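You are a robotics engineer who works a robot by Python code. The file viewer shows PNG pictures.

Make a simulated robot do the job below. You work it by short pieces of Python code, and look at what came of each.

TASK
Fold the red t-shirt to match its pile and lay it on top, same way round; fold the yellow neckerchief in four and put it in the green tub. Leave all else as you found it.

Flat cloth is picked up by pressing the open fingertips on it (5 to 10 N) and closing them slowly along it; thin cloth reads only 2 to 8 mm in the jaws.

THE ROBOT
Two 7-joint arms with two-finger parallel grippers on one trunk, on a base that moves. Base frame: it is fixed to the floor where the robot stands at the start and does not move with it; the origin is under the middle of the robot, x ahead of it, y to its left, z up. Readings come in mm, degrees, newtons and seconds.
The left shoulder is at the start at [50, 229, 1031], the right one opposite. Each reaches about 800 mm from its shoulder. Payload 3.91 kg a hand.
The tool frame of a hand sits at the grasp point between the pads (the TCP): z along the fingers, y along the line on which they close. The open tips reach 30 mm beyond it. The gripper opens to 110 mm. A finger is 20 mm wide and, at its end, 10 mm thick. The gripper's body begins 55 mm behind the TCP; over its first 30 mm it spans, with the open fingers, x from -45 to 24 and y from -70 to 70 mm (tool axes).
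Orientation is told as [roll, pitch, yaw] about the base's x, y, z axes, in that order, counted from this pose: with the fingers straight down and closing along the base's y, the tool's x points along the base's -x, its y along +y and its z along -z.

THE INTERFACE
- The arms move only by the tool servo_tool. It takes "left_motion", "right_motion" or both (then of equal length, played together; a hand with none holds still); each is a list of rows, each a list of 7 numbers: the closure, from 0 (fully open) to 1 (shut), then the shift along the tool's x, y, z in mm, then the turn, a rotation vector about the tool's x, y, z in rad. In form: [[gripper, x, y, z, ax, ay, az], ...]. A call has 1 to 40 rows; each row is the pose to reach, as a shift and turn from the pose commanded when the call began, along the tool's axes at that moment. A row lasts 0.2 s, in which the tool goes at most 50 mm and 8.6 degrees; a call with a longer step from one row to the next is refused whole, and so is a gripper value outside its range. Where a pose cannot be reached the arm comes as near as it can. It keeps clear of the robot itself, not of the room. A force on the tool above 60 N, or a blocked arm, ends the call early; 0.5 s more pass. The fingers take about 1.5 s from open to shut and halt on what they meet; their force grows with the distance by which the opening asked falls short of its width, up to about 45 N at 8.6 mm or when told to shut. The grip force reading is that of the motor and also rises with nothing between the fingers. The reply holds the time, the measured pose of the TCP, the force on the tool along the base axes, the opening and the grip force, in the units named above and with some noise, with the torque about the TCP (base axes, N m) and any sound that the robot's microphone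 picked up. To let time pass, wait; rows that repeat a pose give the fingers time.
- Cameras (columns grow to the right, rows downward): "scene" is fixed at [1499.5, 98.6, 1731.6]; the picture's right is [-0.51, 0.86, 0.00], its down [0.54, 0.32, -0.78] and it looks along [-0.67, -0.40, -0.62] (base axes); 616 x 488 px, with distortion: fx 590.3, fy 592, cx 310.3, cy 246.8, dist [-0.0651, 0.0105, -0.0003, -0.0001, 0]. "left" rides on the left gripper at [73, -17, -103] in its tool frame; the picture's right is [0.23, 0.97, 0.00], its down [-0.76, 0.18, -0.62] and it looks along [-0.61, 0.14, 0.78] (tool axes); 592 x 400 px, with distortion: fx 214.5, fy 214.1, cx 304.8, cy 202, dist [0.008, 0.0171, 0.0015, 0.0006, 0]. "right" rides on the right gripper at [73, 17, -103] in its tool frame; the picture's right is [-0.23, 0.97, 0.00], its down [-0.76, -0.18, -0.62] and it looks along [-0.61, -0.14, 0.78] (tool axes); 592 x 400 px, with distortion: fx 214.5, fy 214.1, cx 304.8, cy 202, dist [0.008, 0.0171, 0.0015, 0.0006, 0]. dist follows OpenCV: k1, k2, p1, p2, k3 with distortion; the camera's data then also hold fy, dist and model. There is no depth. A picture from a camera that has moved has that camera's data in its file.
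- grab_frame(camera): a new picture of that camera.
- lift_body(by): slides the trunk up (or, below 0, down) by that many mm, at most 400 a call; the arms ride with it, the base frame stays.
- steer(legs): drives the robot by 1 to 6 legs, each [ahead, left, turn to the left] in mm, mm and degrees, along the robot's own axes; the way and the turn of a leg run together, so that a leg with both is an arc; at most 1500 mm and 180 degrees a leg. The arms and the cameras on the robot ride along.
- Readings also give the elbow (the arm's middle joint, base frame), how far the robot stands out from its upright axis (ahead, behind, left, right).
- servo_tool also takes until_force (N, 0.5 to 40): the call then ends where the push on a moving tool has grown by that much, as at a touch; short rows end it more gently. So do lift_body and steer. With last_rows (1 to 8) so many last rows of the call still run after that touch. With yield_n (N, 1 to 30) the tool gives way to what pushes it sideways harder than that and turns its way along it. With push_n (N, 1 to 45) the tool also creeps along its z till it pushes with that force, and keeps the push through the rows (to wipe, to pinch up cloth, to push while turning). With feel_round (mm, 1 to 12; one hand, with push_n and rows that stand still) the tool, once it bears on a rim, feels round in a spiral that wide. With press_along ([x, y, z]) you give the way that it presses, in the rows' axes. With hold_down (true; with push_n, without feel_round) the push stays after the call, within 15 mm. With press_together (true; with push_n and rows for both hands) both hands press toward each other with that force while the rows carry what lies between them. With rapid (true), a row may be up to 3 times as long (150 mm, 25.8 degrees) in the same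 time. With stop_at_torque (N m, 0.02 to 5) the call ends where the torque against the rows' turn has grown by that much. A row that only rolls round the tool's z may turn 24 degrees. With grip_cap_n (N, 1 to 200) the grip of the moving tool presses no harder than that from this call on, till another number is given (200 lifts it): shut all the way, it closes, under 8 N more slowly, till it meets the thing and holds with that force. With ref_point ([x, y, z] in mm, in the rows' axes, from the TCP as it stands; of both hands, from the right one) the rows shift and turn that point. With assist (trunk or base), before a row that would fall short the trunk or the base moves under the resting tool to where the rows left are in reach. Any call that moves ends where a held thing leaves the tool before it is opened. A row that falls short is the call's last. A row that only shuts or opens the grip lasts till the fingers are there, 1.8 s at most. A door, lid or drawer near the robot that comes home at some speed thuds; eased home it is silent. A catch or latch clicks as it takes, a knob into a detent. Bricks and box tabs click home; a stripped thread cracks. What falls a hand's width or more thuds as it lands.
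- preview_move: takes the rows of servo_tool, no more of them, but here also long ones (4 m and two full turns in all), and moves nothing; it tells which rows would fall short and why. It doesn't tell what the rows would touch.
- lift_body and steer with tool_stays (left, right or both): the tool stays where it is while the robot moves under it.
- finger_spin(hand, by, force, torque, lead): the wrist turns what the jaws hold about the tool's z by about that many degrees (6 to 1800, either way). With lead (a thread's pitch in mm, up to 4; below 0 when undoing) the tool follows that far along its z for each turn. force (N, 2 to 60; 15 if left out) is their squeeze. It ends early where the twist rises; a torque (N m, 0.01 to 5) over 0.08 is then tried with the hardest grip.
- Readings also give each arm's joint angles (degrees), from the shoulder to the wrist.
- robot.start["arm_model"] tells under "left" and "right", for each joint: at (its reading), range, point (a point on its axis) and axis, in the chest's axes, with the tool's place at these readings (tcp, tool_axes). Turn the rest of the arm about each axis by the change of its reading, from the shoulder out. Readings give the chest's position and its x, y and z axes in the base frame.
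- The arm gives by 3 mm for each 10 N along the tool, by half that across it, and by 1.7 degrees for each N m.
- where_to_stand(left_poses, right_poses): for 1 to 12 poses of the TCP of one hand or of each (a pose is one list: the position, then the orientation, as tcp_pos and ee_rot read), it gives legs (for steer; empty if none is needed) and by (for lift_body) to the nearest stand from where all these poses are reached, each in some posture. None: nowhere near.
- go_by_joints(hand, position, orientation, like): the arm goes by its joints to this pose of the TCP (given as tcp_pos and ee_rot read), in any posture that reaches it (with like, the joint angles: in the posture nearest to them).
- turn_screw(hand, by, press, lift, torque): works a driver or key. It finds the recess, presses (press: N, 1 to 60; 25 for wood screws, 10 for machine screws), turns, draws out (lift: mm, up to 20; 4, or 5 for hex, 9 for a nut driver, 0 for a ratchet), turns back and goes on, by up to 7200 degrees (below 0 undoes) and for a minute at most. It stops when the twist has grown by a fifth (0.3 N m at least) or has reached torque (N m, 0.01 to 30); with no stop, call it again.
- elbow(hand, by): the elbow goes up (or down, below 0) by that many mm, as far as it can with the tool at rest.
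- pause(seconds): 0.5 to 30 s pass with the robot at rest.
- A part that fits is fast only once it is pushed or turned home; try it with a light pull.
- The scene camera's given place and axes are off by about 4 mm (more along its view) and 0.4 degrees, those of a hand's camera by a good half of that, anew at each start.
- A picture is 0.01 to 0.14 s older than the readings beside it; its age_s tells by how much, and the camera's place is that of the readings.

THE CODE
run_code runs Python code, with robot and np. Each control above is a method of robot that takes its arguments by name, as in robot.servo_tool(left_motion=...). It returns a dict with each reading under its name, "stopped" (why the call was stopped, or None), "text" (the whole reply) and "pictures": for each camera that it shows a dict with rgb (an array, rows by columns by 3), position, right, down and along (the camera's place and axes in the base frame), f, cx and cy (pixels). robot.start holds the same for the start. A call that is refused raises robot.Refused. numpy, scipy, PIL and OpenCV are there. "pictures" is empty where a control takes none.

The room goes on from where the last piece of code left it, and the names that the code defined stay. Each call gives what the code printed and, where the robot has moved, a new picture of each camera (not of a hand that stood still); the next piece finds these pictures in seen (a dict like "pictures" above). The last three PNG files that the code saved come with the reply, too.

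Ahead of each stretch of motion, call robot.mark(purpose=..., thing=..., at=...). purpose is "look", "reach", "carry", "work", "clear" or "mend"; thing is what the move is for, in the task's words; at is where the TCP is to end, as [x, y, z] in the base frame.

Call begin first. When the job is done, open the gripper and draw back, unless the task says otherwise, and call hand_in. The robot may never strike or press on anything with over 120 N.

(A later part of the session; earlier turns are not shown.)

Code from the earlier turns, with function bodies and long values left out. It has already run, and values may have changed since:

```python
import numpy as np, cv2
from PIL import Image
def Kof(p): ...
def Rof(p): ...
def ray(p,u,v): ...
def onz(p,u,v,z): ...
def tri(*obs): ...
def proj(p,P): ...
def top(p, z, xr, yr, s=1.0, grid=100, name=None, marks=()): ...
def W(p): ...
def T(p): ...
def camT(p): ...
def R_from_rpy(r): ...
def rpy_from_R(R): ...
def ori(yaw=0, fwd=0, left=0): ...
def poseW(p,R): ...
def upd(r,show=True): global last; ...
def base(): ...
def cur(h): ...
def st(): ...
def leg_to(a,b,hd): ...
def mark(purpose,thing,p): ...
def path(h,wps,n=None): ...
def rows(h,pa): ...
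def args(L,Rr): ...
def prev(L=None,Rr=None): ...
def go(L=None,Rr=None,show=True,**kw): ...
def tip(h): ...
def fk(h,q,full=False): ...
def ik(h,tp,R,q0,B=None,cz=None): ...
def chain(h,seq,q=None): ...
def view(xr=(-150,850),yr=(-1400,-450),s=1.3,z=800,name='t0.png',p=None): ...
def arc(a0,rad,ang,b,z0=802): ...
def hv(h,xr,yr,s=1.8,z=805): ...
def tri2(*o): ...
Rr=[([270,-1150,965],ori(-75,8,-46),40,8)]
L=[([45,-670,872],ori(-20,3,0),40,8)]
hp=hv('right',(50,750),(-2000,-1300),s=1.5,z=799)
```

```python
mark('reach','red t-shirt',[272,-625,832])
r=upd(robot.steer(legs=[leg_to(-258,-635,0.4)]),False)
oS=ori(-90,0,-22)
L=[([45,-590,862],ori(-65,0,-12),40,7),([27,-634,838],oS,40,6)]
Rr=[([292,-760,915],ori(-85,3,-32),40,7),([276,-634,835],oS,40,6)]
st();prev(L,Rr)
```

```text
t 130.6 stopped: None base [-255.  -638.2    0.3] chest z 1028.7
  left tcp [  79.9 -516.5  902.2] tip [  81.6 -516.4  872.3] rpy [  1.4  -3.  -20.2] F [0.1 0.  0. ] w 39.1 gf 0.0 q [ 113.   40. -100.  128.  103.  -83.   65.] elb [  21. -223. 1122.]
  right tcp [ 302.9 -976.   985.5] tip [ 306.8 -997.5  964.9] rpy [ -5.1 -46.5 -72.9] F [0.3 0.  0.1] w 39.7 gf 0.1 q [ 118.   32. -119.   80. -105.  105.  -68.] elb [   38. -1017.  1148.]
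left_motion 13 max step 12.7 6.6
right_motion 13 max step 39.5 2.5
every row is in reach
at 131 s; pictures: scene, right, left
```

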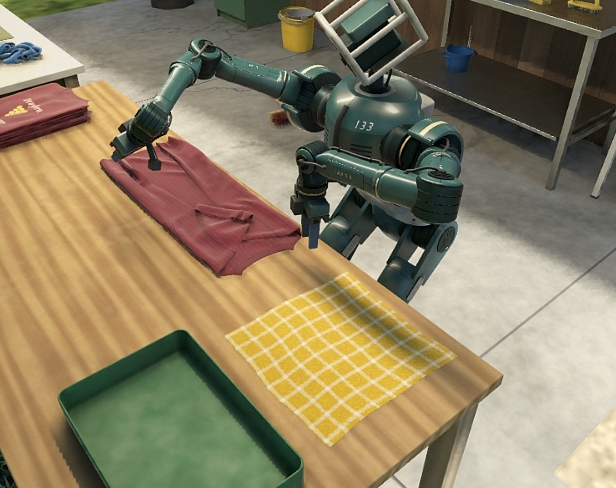

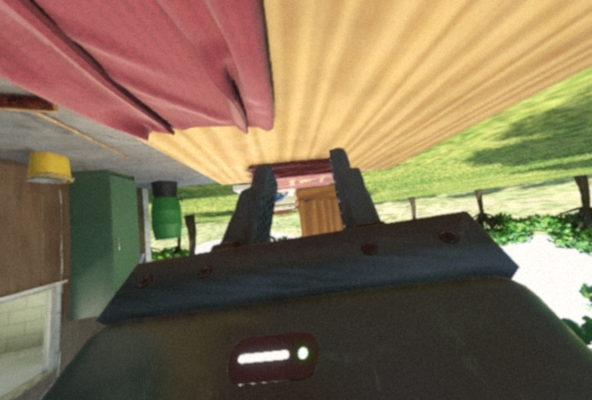

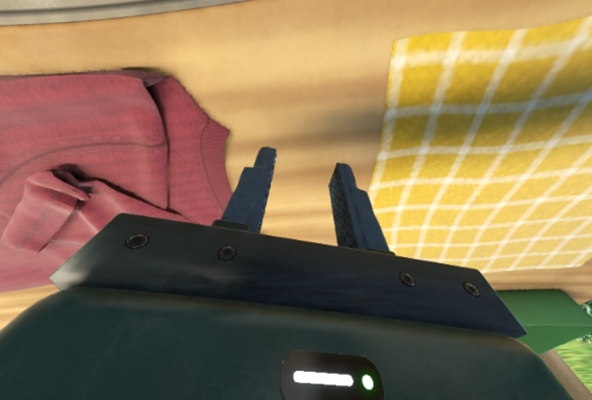

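```python
hl0=camT(seen['left'])
r=go(L,Rr)
hl=hv('left',(-50,150),(-780,-530),s=4,z=805);hr=hv('right',(180,380),(-780,-530),s=4,z=803)
```

```text
t 133.7 stopped: None base [-255.  -637.9    0.3] chest z 1028.4
  left tcp [  27.6 -622.7  865.4] tip [  27.6 -634.1  837.6] rpy [  0.1 -22.2 -90.2] F [-0.   0.3  0.2] w 39.1 gf 0.1 q [ 98.  34. -94. 134.  91. -64.  10.] elb [  56. -253. 1064.]
  right tcp [ 275.3 -621.9  862.9] tip [ 275.2 -633.1  835.1] rpy [ -0.1 -21.9 -89.9] F [ 0.1  0.1 -0.1] w 39.7 gf 0.0 q [ 100.  -12. -110.   46.  -80.  100.  -35.] elb [  89. -784. 1075.]
  > left joints allow a turn about the tool's z of: [180.0, -160.0]
  > right joints allow a turn about the tool's z of: [210.0, -130.0]
at 134 s; pictures: scene, right, left, l.png, r.png
```

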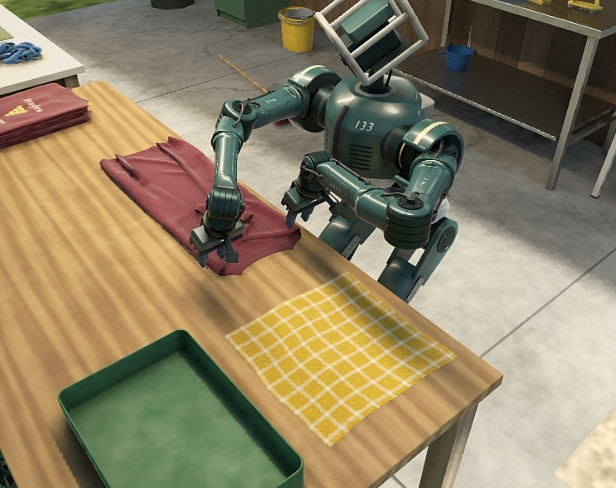

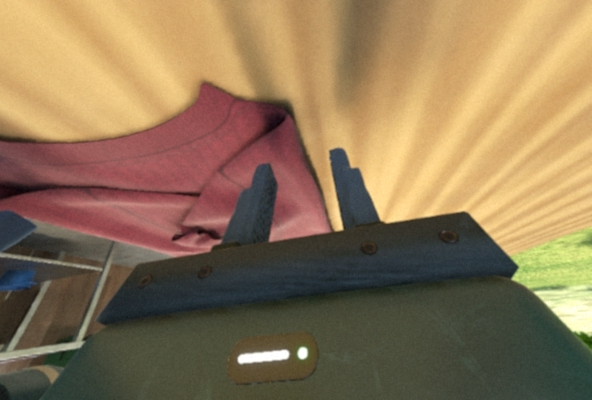

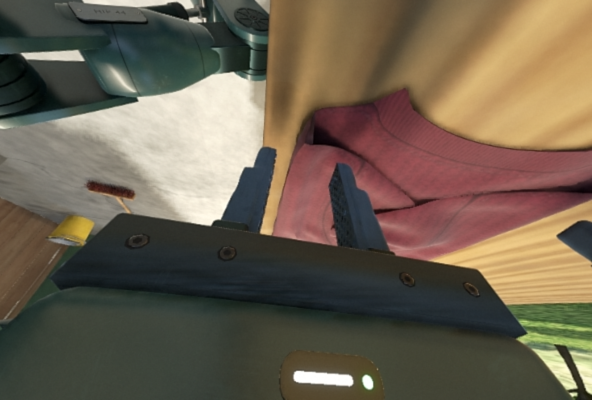

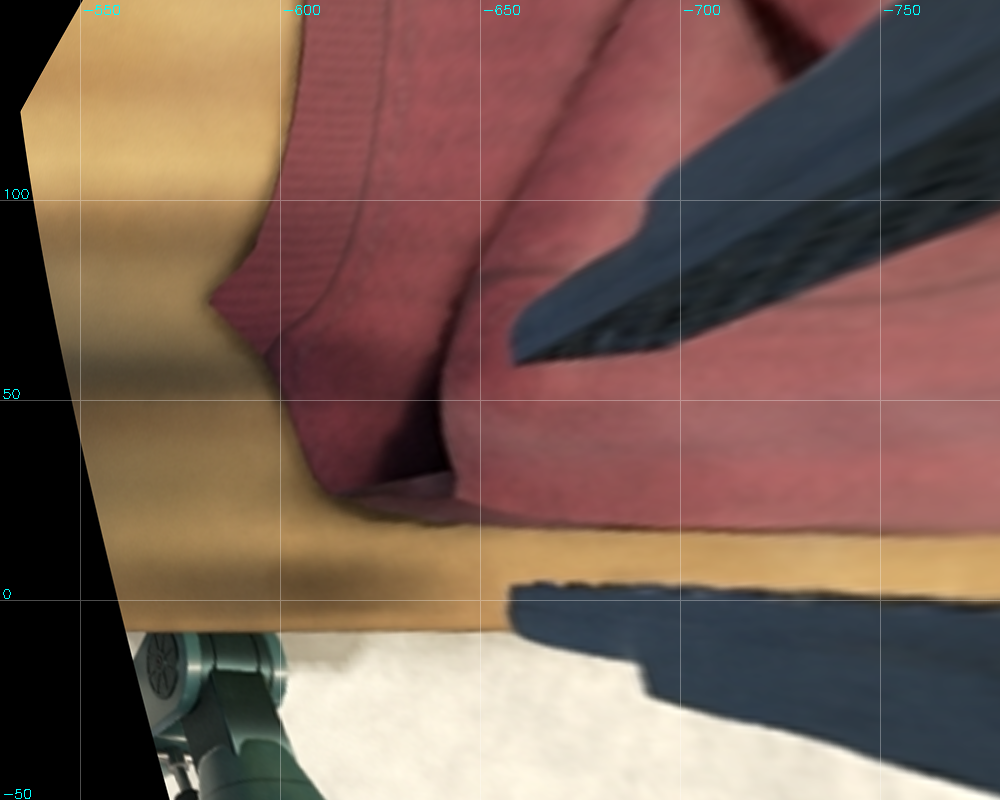

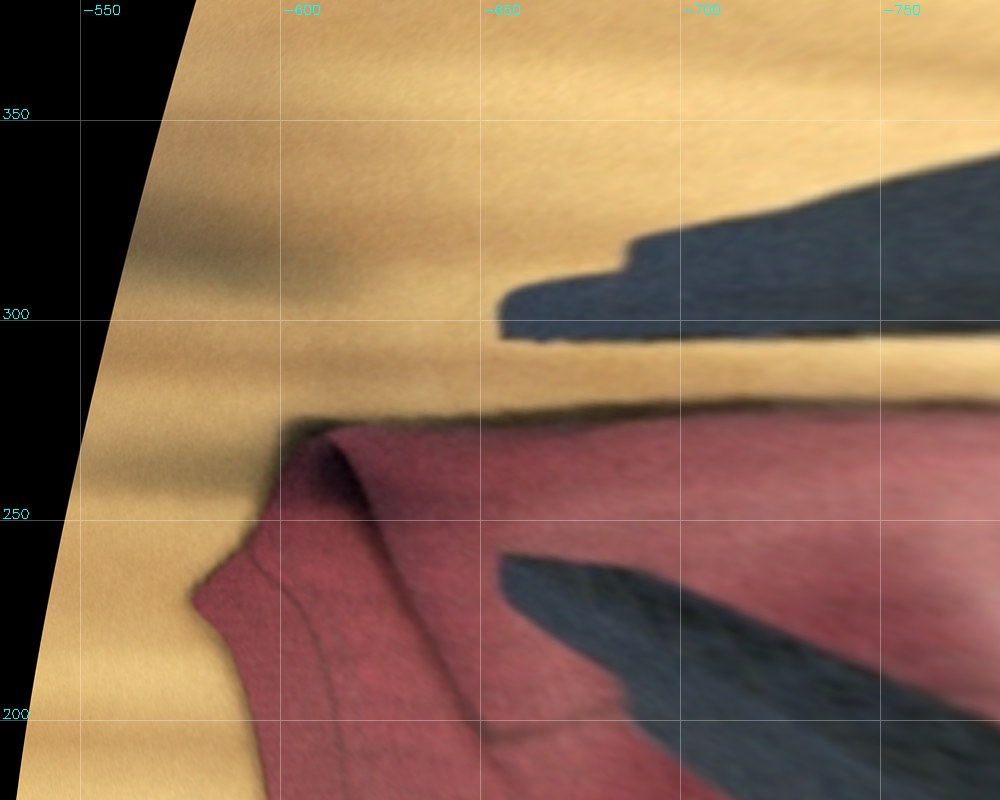

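```python
r=go([([30,-639,820],oS,39,2)],[([265,-632,817],oS,39,2)],show=False)
r=go([([30,-639,802],oS,39,5)],[([265,-632,799],oS,39,5)],until_force=2.5)
mark('work','red t-shirt',[250,-622,834])
tl,tr=tip('left'),tip('right');d=np.array([16,0,0])
r=go([(tl,oS,39,3),(tl+d,oS,0,7),(tl+d,oS,0,1)],[(tr,oS,39,3),(tr-d,oS,0,7),(tr-d,oS,0,1)],push_n=5)
```

```text
t 136.6 stopped: stopped in row 5 (left hand): the force on the tool changed by as much as was asked; the commanded pose now lies on the row's line, as far along as the tool got base [-254.9 -637.9    0.3] chest z 1028.4
  left tcp [  29.5 -627.6  834.4] tip [  29.7 -638.9  806.6] rpy [  0.1 -22.2 -89.7] F [-0.1  0.5  1.6] w 39.1 gf 0.2 q [ 94.  32. -98. 133.  84. -62.  12.] elb [  62. -259. 1045.]
  right tcp [ 265.6 -620.8  829.9] tip [ 265.6 -632.   802.1] rpy [ -0.1 -21.9 -89.9] F [0.4 0.  0.4] w 39.7 gf 0.1 q [  98.  -11. -111.   50.  -81.   97.  -32.] elb [  92. -789. 1060.]
  > left joints allow a turn about the tool's z of: [180.0, -160.0]
  > right joints allow a turn about the tool's z of: [200.0, -140.0]
  > stopped in row 5 (left hand): the force on the tool changed by as much as was asked; the commanded pose now lies on the row's line, as far along as the tool got
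t 143.9 stopped: None base [-255.  -637.9    0.3] chest z 1028.4
  left tcp [  45.2 -629.1  834.3] tip [  45.2 -640.3  806.5] rpy [  0.2 -22.  -90.2] F [-1.3  0.3  4.8] w 3.7 gf 44.7 q [ 94.  32. -98. 130.  86. -62.   8.] elb [  62. -260. 1044.]
  right tcp [ 250.6 -621.7  829.2] tip [ 250.6 -633.2  801.5] rpy [  0.3 -22.5 -90.6] F [ 1.5 -0.2  5.3] w 4.0 gf 16.4 q [  98.   -9. -110.   56.  -81.   97.  -28.] elb [  94. -799. 1065.]
  > left joints allow a turn about the tool's z of: [180.0, -160.0]
  > right joints allow a turn about the tool's z of: [200.0, -140.0]
at 144 s; pictures: scene, right, left
```

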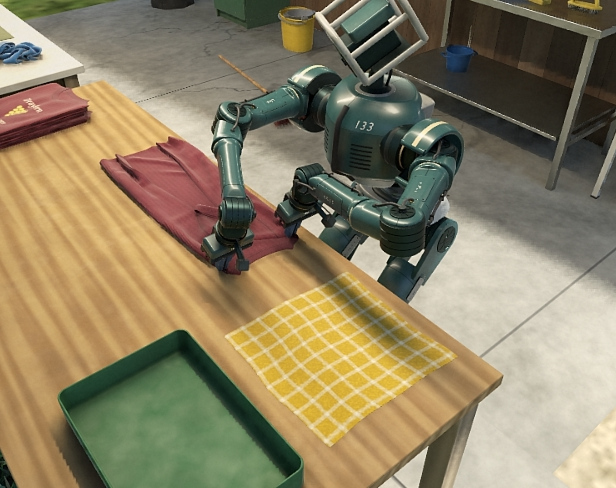

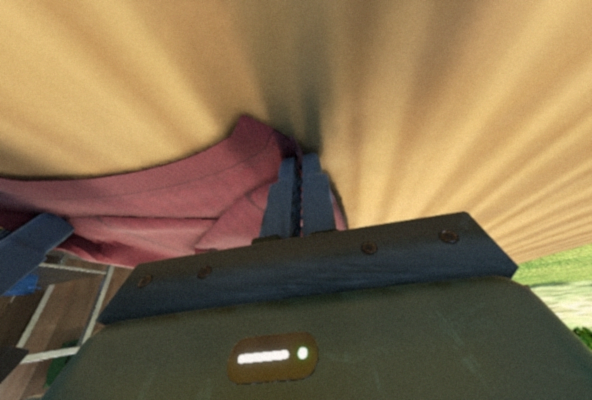

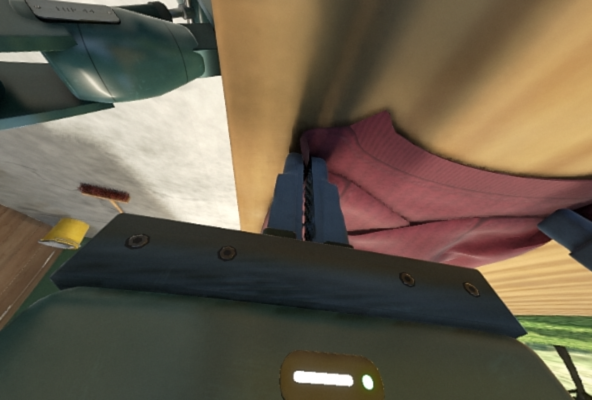

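```python
mark('work','red t-shirt',[250,-1275,850])
L=[([45,-660,840],ori(-90,0,-10),0,3),([45,-715,875],ori(-90,0,12),0,4),([45,-790,885],ori(-90,0,30),0,4)]
Rr=[([251,-653,835],ori(-90,0,-10),0,3),([252,-708,870],ori(-90,0,12),0,4),([252,-783,880],ori(-90,0,30),0,4)]
prev(L,Rr)
chain('left',[w[:2] for w in L]);chain('right',[w[:2] for w in Rr])
```

```text
left_motion 11 max step 22.8 5.5
right_motion 11 max step 22.8 5.5
left hand would fall short: row 10, 11 (row 10: joint 2 at its end (1 is at the shoulder); short by 10.0 mm and 2.0 degrees; no clear posture reaches the last pose from here; it does with the base -71.0 mm ahead and -71.0 to the left and the trunk moved by 150.0; with assist the robot looks for a place from which the rows are in reach)
left [  45 -660  840] err 0.0 [102.  19. -95. 121.  97. -74.  12.] elb [  87. -325. 1087.]
left [  45 -715  875] err 0.0 [110.  -7. -95.  96. 112. -92.  10.] elb [  80. -465. 1133.]
left [  45 -790  885] err 48.0 [ 103.  -21.  -90.   77.  106. -109.    8.] elb [  69. -537. 1093.]
right [ 251 -653  835] err 0.0 [ 103.    5. -105.   70.  -78.   90.  -27.] elb [ 101. -870. 1091.]
right [ 252 -708  870] err 0.0 [102.  28. -97.  85. -73.  79. -34.] elb [  74. -994. 1084.]
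right [ 252 -783  880] err 0.0 [ 95.  48. -90.  90. -64.  74. -50.] elb [   21. -1080.  1050.]
at 144 s; pictures: scene
```

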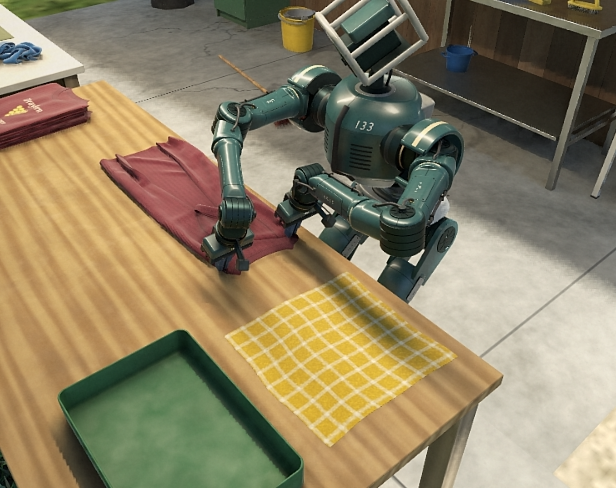

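```python
L=[([45,-660,840],ori(-90,0,-6),0,3),([45,-715,880],ori(-90,0,22),0,5)]
Rr=[([251,-653,835],ori(-90,0,-6),0,3),([252,-708,875],ori(-90,0,22),0,5)]
prev(L,Rr);r=go(L,Rr)
v=view(xr=(-100,460),z=805)
Image.fromarray(v['rgb'][110:300,90:330]).resize((1440,1140),Image.BICUBIC).save('t0.png')
```

```text
left_motion 8 max step 16.9 5.6
right_motion 8 max step 16.9 5.6
every row is in reach
t 146.0 stopped: None base [-255.  -637.9    0.3] chest z 1027.9
  left tcp [  45.7 -727.1  904.8] tip [  45.7 -715.8  877. ] rpy [ -0.1  22.3 -90.1] F [ 0.1 -0.3 -0.3] w 3.7 gf 45.4 q [ 110.  -14.  -97.   87.  114. -102.    8.] elb [  69. -503. 1128.]
  right tcp [ 251.5 -720.4  899.7] tip [ 251.5 -709.   872. ] rpy [ -0.   22.4 -90. ] F [-0.2  0.6 -0.5] w 4.0 gf 16.6 q [ 97.  34. -92.  88. -71.  74. -38.] elb [   59. -1024.  1060.]
  > left joints allow a turn about the tool's z of: [180.0, -150.0]
  > right joints allow a turn about the tool's z of: [240.0, -130.0]
at 146 s; pictures: scene, right, left, t0.png
```

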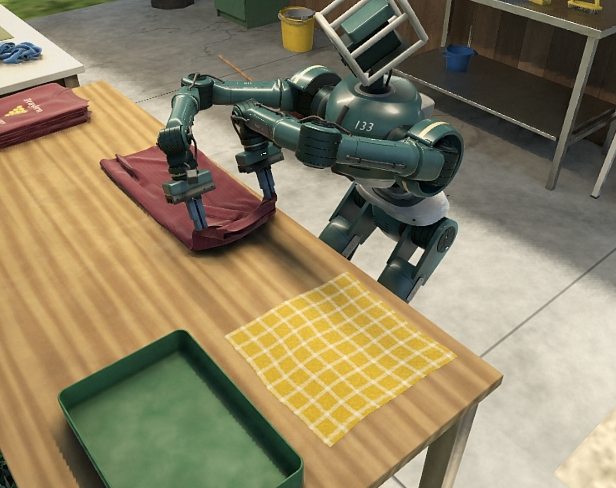

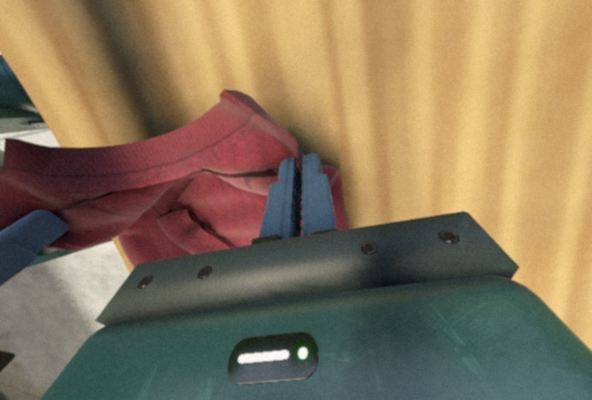

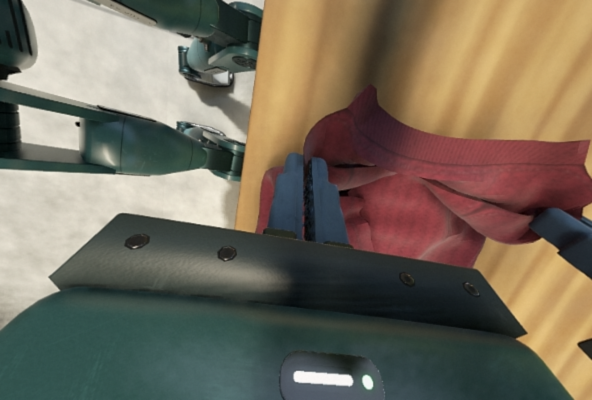

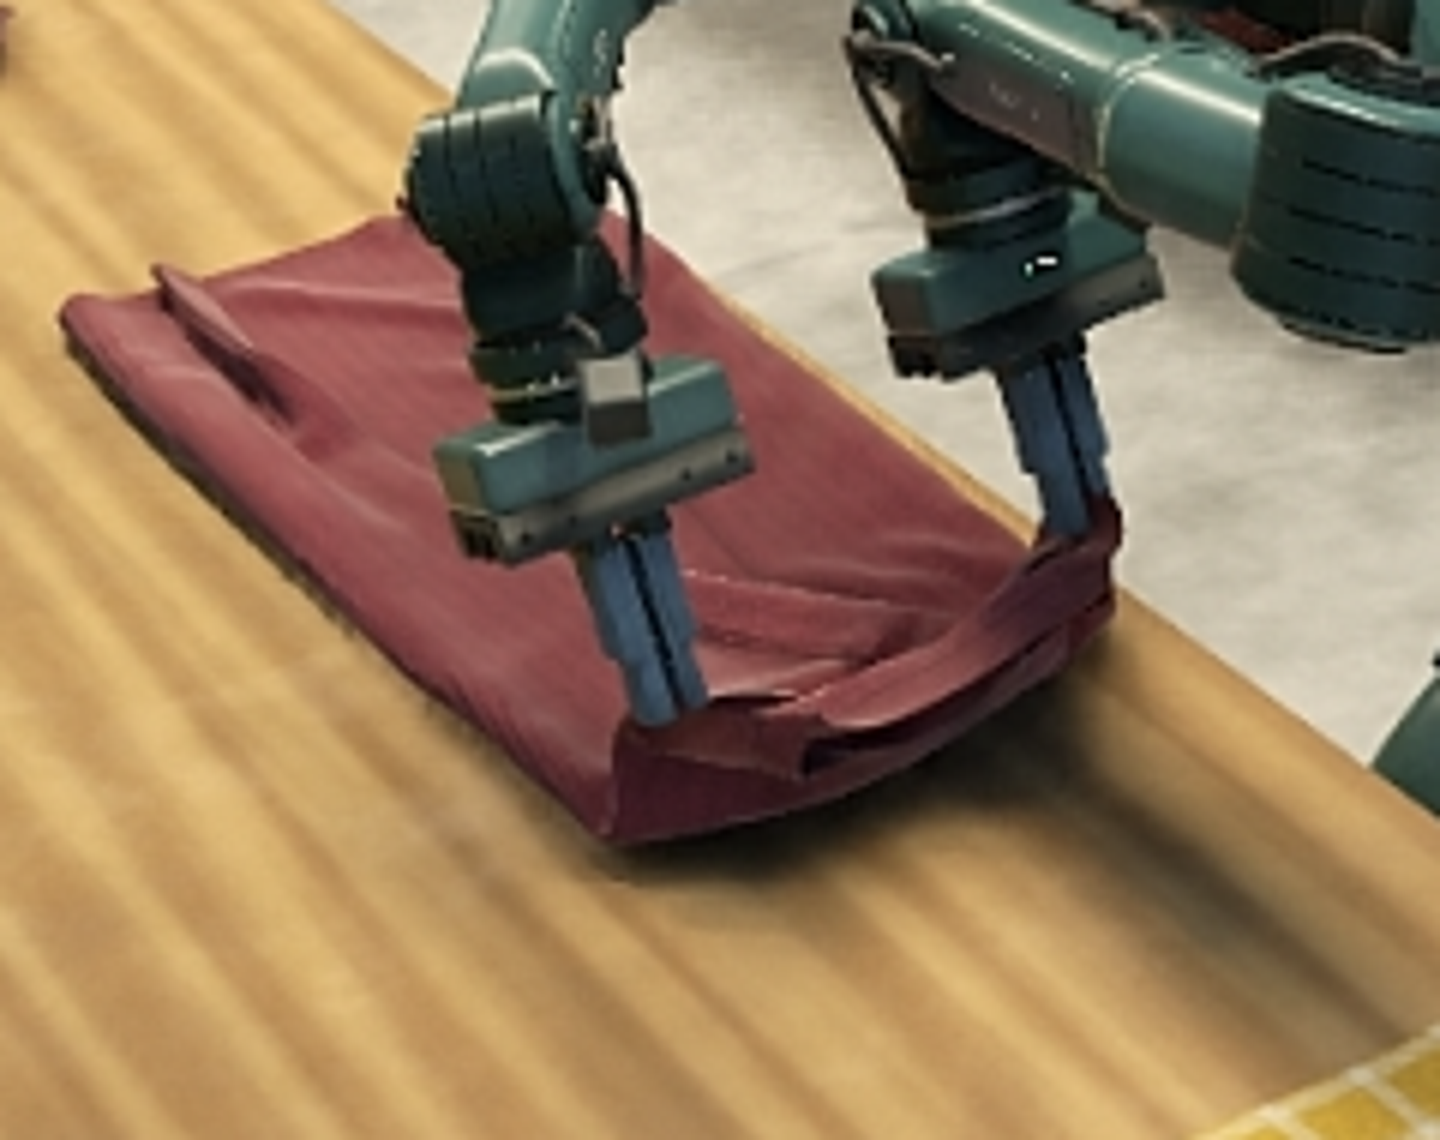

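```python
B=[-262,-935,0.3]
chain('left',[(tip('left'),cur('left')[1],B),([45,-850,915],ori(-90,0,52),B)])
chain('right',[(tip('right'),cur('right')[1],B),([252,-843,910],ori(-90,0,52),B)])
r=upd(robot.steer(legs=[leg_to(*B)],tool_stays='both'))
L=[([45,-770,912],ori(-90,0,38),0,4),([45,-850,920],ori(-90,0,52),0,5)]
Rr=[([253,-763,907],ori(-90,0,38),0,4),([253,-843,915],ori(-90,0,52),0,5)]
prev(L,Rr)
```

```text
left [  45.7 -715.8  877. ] err 0.0 [ 121.   42. -110.  132.  105.  -98.   -6.] elb [  -3. -510. 1146.]
left [  45 -850  915] err 0.0 [ 127.   -8. -116.  103.  126. -109.    1.] elb [  35. -766. 1205.]
right [ 251.5 -709.   872. ] err 2.0 [ 96. -21. -90.  35. -72.  74. -35.] elb [   69. -1032.  1056.]
right [ 252 -843  910] err 0.0 [ 83.  22. -76.  81. -68.  56. -38.] elb [   83. -1258.   997.]
t 152.9 stopped: None base [-269.7 -930.3    0.2] chest z 1028.2
  left tcp [  45.6 -725.1  904.3] tip [  45.7 -713.7  876.5] rpy [  0.2  22.2 -90. ] F [-0.2 -0.5 -0.4] w 3.7 gf 44.9 q [ 114.   44. -104.  132.  103. -103.   -5.] elb [  -0. -503. 1122.]
  right tcp [ 251.2 -717.8  898.8] tip [ 251.1 -706.4  871. ] rpy [ -0.3  22.3 -90.1] F [-0.4  0.4 -0.5] w 4.0 gf 16.4 q [ 96. -23. -91.  31. -71.  75. -37.] elb [   62. -1022.  1057.]
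left_motion 9 max step 18.8 4.0
right_motion 9 max step 19.0 3.9
every row is in reach
at 153 s; pictures: scene
```

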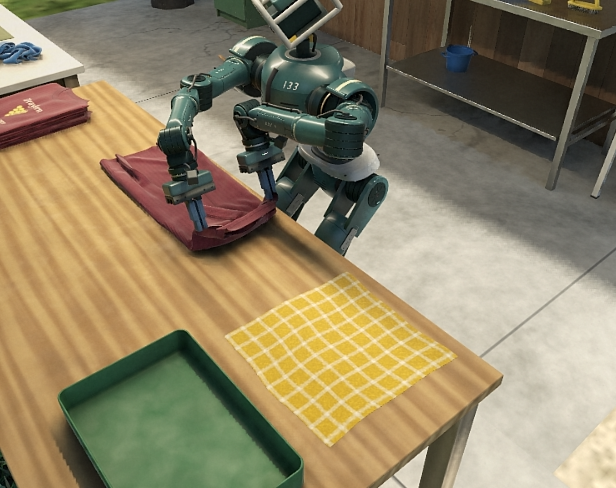

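```python
r=go(L,Rr)
v=view(xr=(-100,460),z=805)
Image.fromarray(v['rgb'][90:280,70:310]).resize((1440,1140),Image.BICUBIC).save('t0.png')
```

```text
t 158.4 stopped: None base [-269.6 -930.4    0.2] chest z 1029.1
  left tcp [  44.8 -873.7  938.4] tip [  44.8 -850.1  919.9] rpy [ -0.1  51.9 -90.2] F [-0.7 -1.1 -0.6] w 3.7 gf 45.5 q [ 131.  -10. -118.  102.  129. -106.   -2.] elb [  17. -774. 1222.]
  right tcp [ 253.  -867.4  934. ] tip [ 253.  -843.7  915.6] rpy [ -0.   52.1 -90. ] F [-0.3  0.2  0.1] w 4.0 gf 16.5 q [ 85.  22. -79.  81. -66.  55. -39.] elb [   80. -1259.  1008.]
  > left joints allow a turn about the tool's z of: [170.0, -80.0]
  > right joints allow a turn about the tool's z of: [270.0, -130.0]
at 159 s; pictures: scene, right, left, t0.png
```

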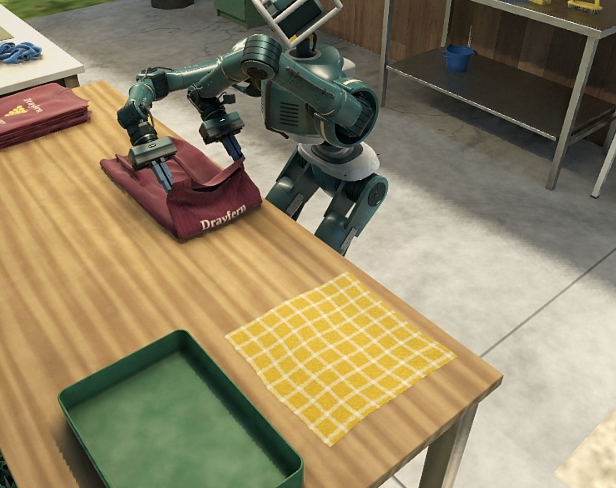

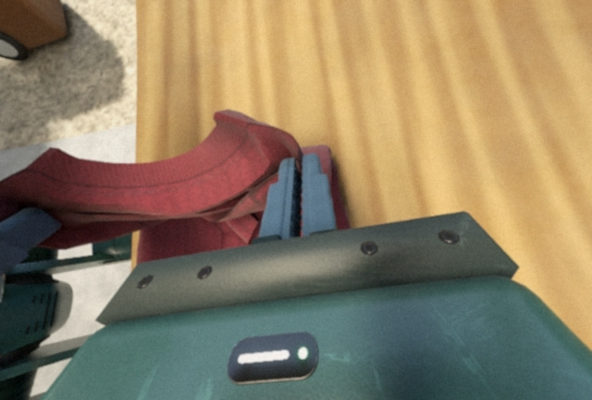

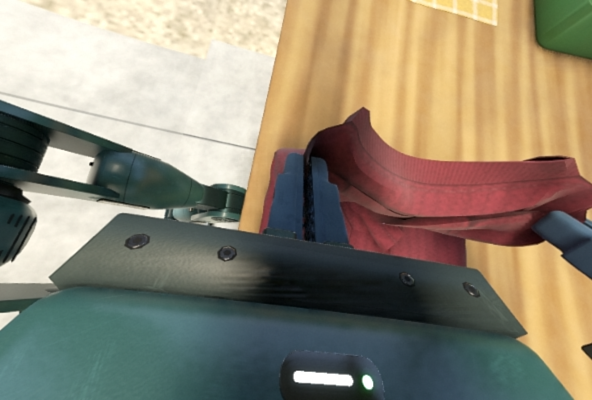

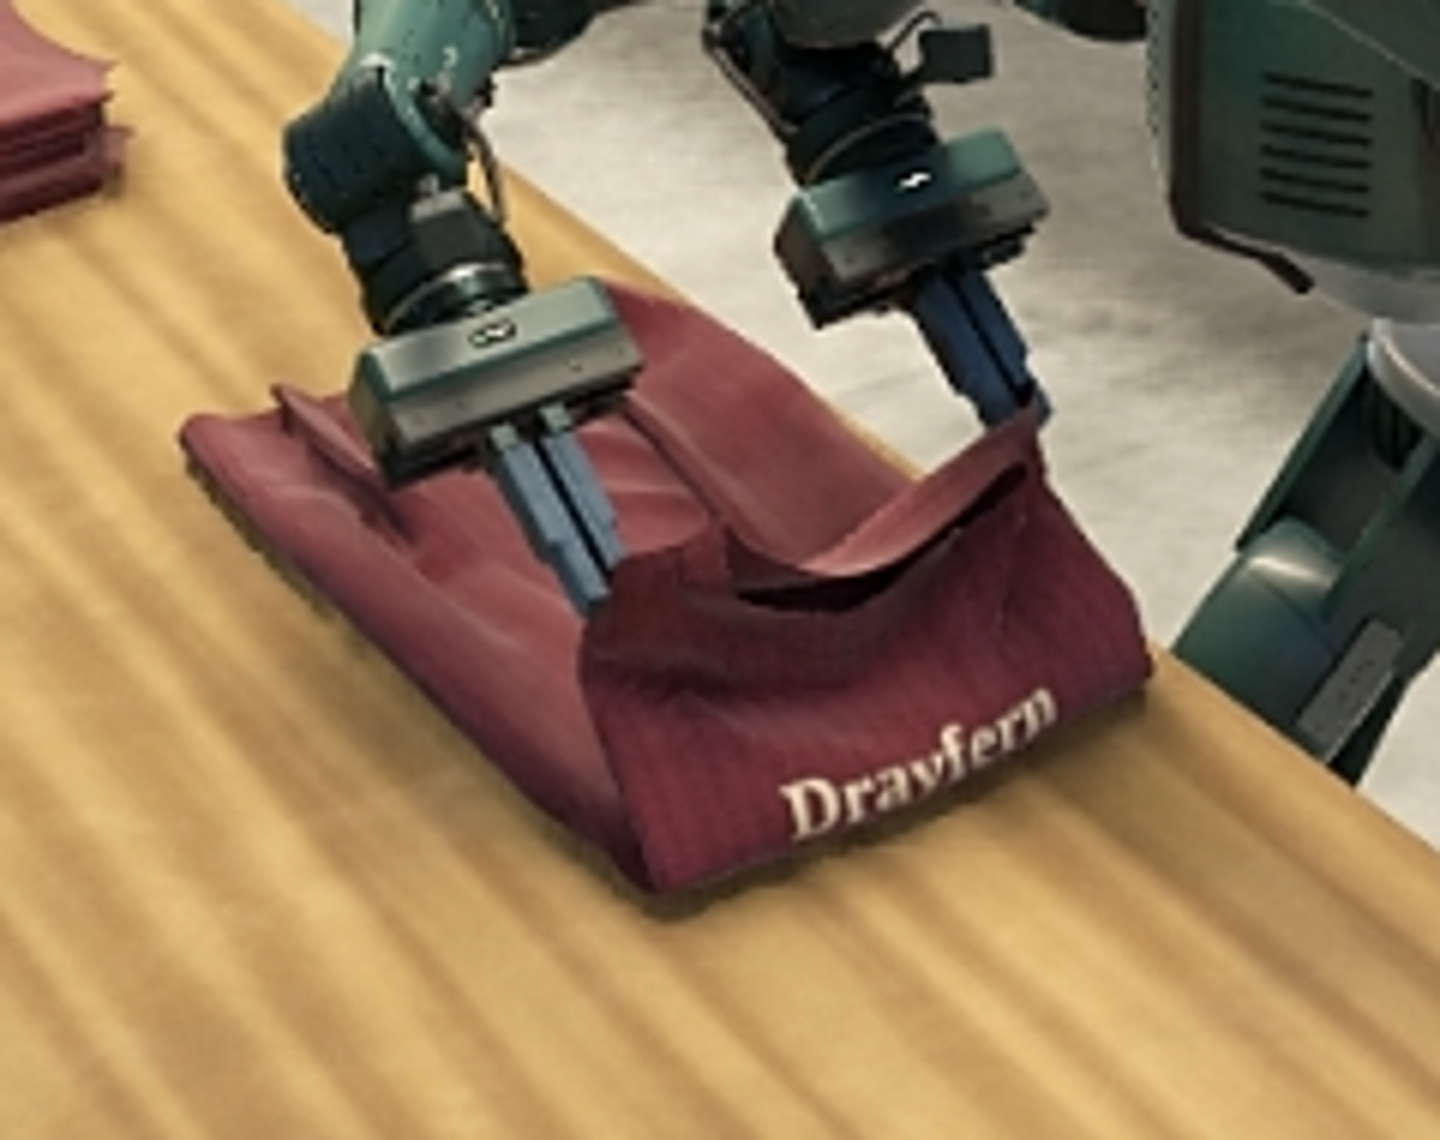

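```python
r=upd(robot.steer(legs=[leg_to(-269.6,-1285,0.2)]))
v=view(xr=(-100,460),yr=(-1500,-800),z=805,s=1.6)
Image.fromarray(v['rgb'][50:240,40:280]).resize((1440,1140),Image.BICUBIC).save('s.png')
```

```text
t 163.0 stopped: None base [ -265.7 -1292.6    -0.1] chest z 1029.1
  left tcp [   45.7 -1229.6   938.5] tip [   45.7 -1206.    919.9] rpy [ -0.1  51.8 -90.3] F [-0.6 -1.1 -0.4] w 3.7 gf 45.1 q [ 131.  -10. -118.  103.  129. -106.   -2.] elb [   19. -1130.  1222.]
  right tcp [  254.  -1223.4   933.9] tip [  254.1 -1199.7   915.4] rpy [  0.   51.9 -90.2] F [-0.4  0.5 -0.4] w 4.0 gf 16.2 q [ 85.  22. -79.  81. -66.  55. -39.] elb [   80. -1616.  1008.]
at 163 s; pictures: scene, right, left, t0.png, s.png
```

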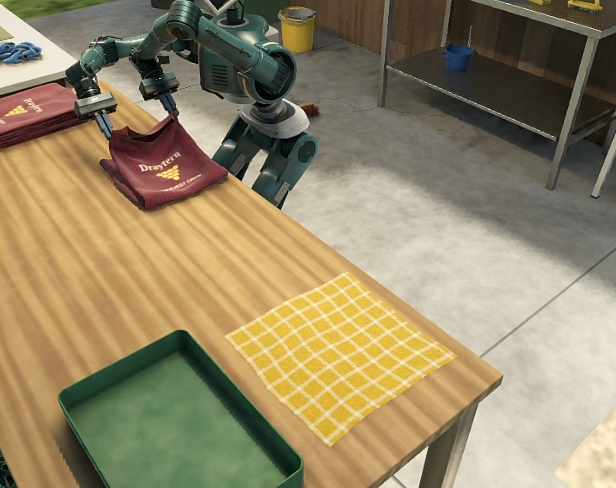

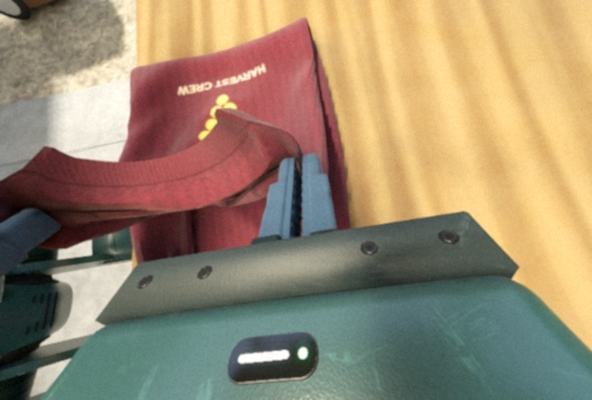

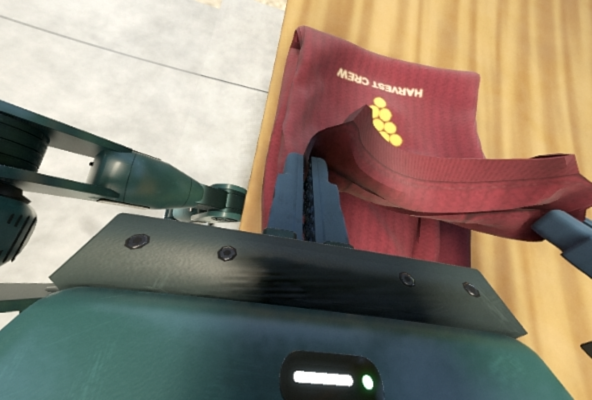

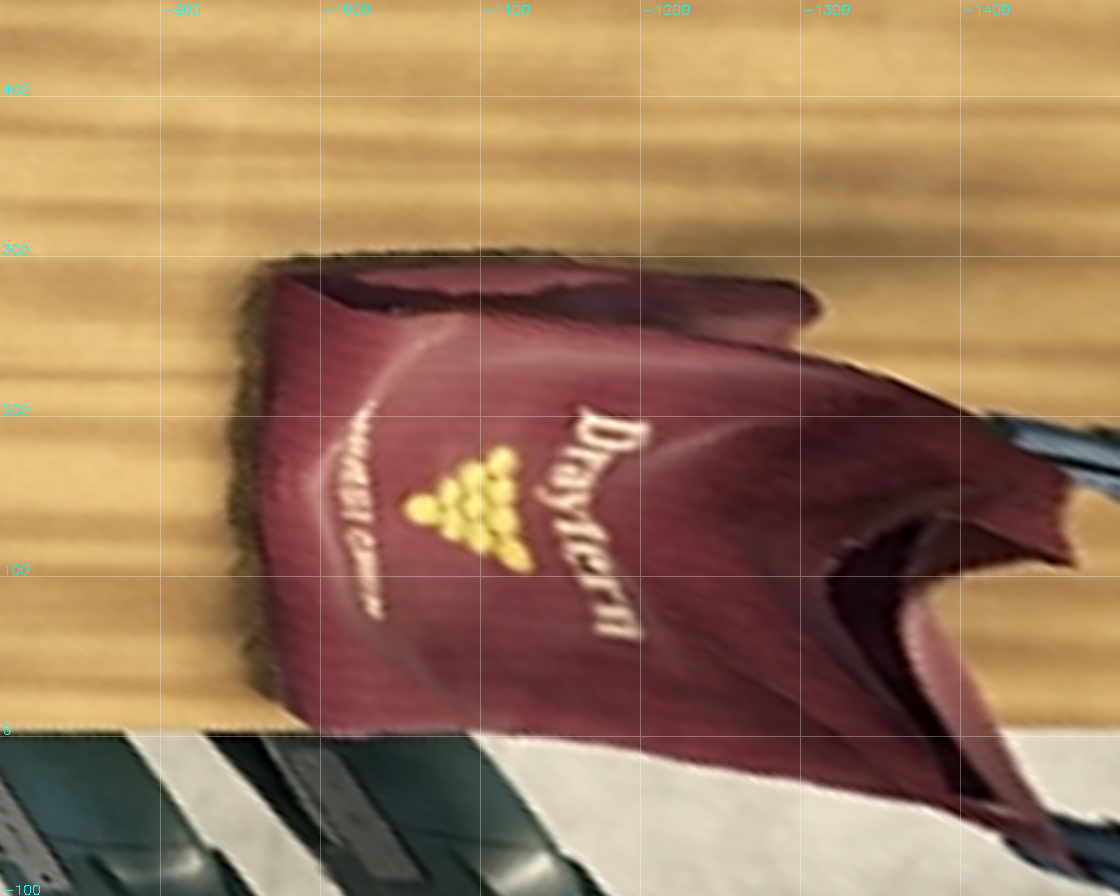

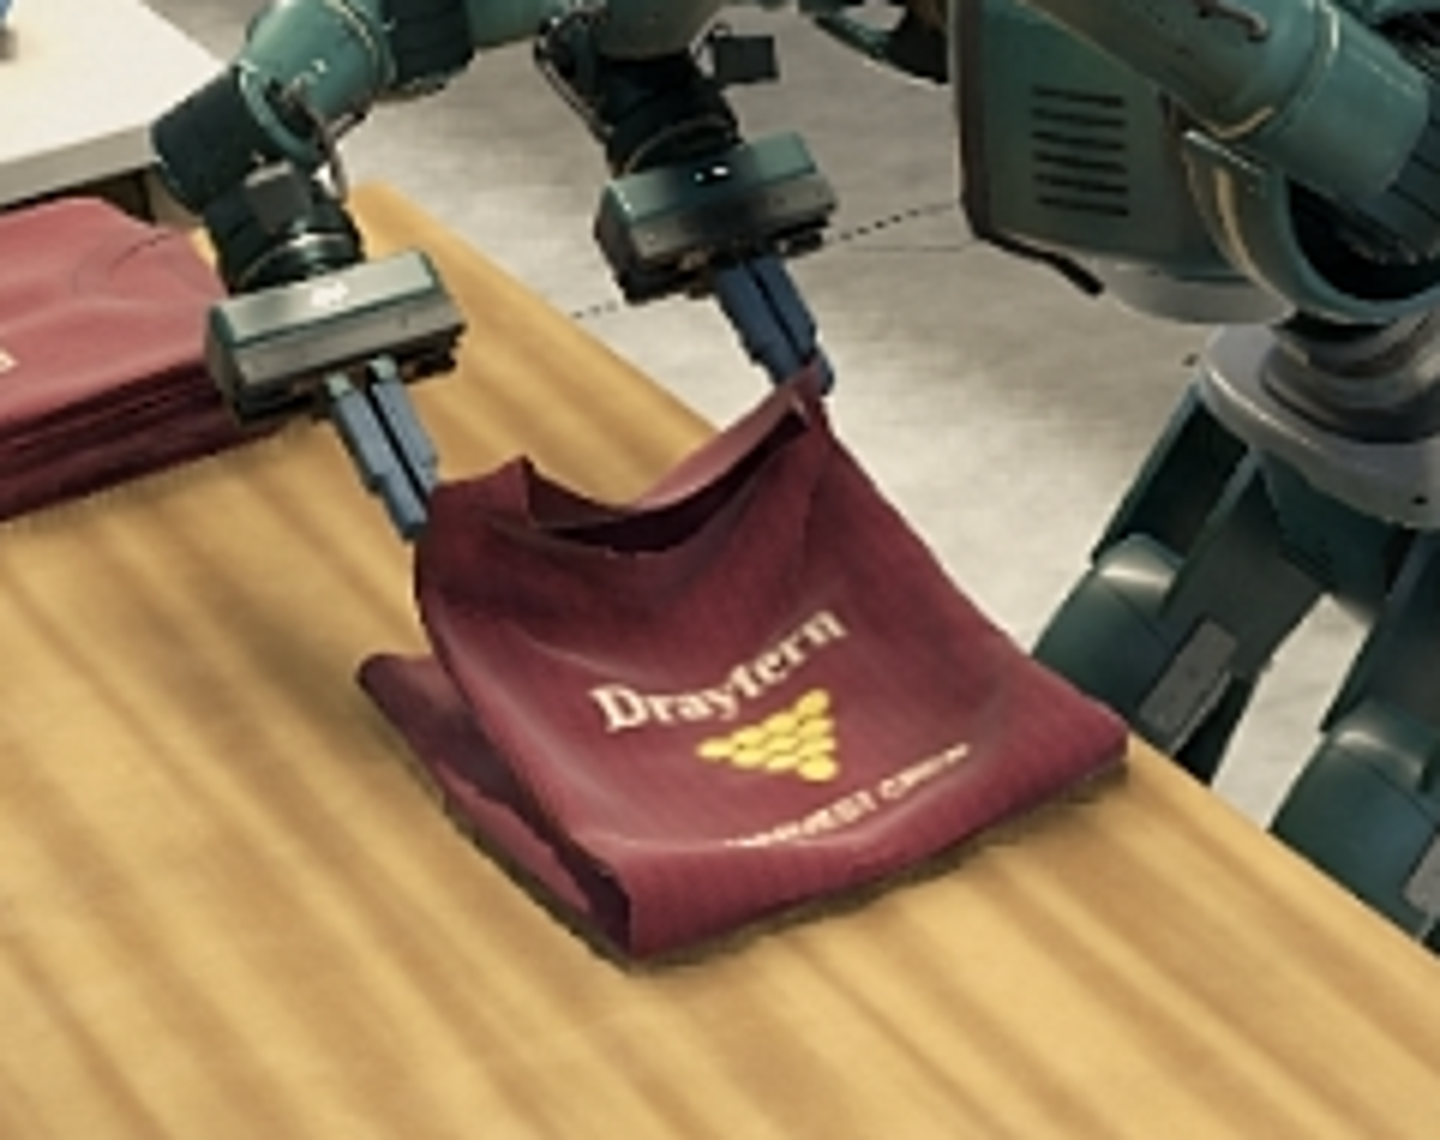

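```python
for tl in (62,56):
    L=[([44,-1230,885],ori(-90,0,(52+tl)/2),0,3),([43,-1244,842],ori(-90,0,tl),0,4)]
    Rr=[([253,-1226,880],ori(-90,0,(52+tl)/2),0,3),([253,-1243,838],ori(-90,0,tl),0,4)]
    prev(L,Rr)
```

```text
left_motion 7 max step 16.2 1.7
right_motion 7 max step 16.8 1.7
every row is in reach
left_motion 7 max step 15.7 0.7
right_motion 7 max step 16.3 0.7
every row is in reach
at 166 s; pictures: scene
```

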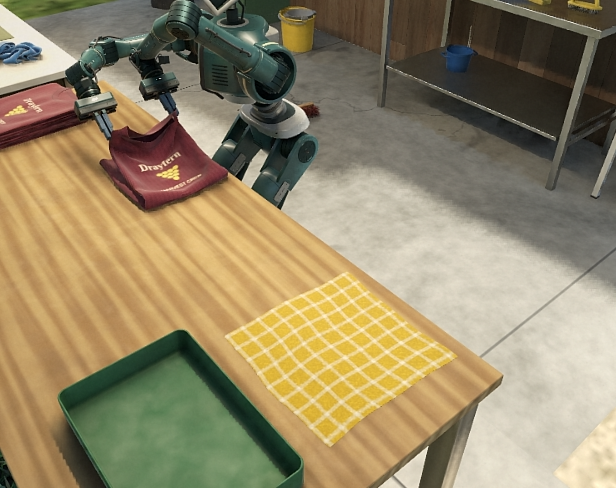

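```python
tl=63
L=[([44,-1230,885],ori(-90,0,(52+tl)/2),0,3),([43,-1244,842],ori(-90,0,tl),0,4)]
Rr=[([253,-1226,880],ori(-90,0,(52+tl)/2),0,3),([253,-1243,838],ori(-90,0,tl),0,4)]
r=go(L,Rr)
v=view(xr=(-100,460),yr=(-1500,-800),z=805,s=1.6)
Image.fromarray(v['rgb'][50:240,40:280]).resize((1440,1140),Image.BICUBIC).save('t0.png')
hl=hv('left',(-50,350),(-1350,-900),s=2,z=820);hr=hv('right',(-50,350),(-1350,-900),s=2,z=818)
```

```text
t 168.3 stopped: None base [ -265.7 -1292.8    -0.1] chest z 1028.7
  left tcp [   42.1 -1270.9   855.8] tip [   42.2 -1244.2   842.1] rpy [ -0.2  62.9 -90.4] F [-1.  -1.2 -0.1] w 3.7 gf 45.2 q [ 111.  -23. -123.   88.  122. -115.    5.] elb [   48. -1198.  1120.]
  right tcp [  252.7 -1269.8   852. ] tip [  252.7 -1243.1   838.4] rpy [ -0.1  63.  -90.2] F [-0.4  0.3 -0.2] w 4.0 gf 16.9 q [ 68.  30. -73.  84. -60.  49. -58.] elb [   45. -1657.   930.]
  > left joints allow a turn about the tool's z of: [170.0, -160.0]
  > right joints allow a turn about the tool's z of: [290.0, -120.0]
at 170 s; pictures: scene, right, left, t0.png, l.png, r.png
```

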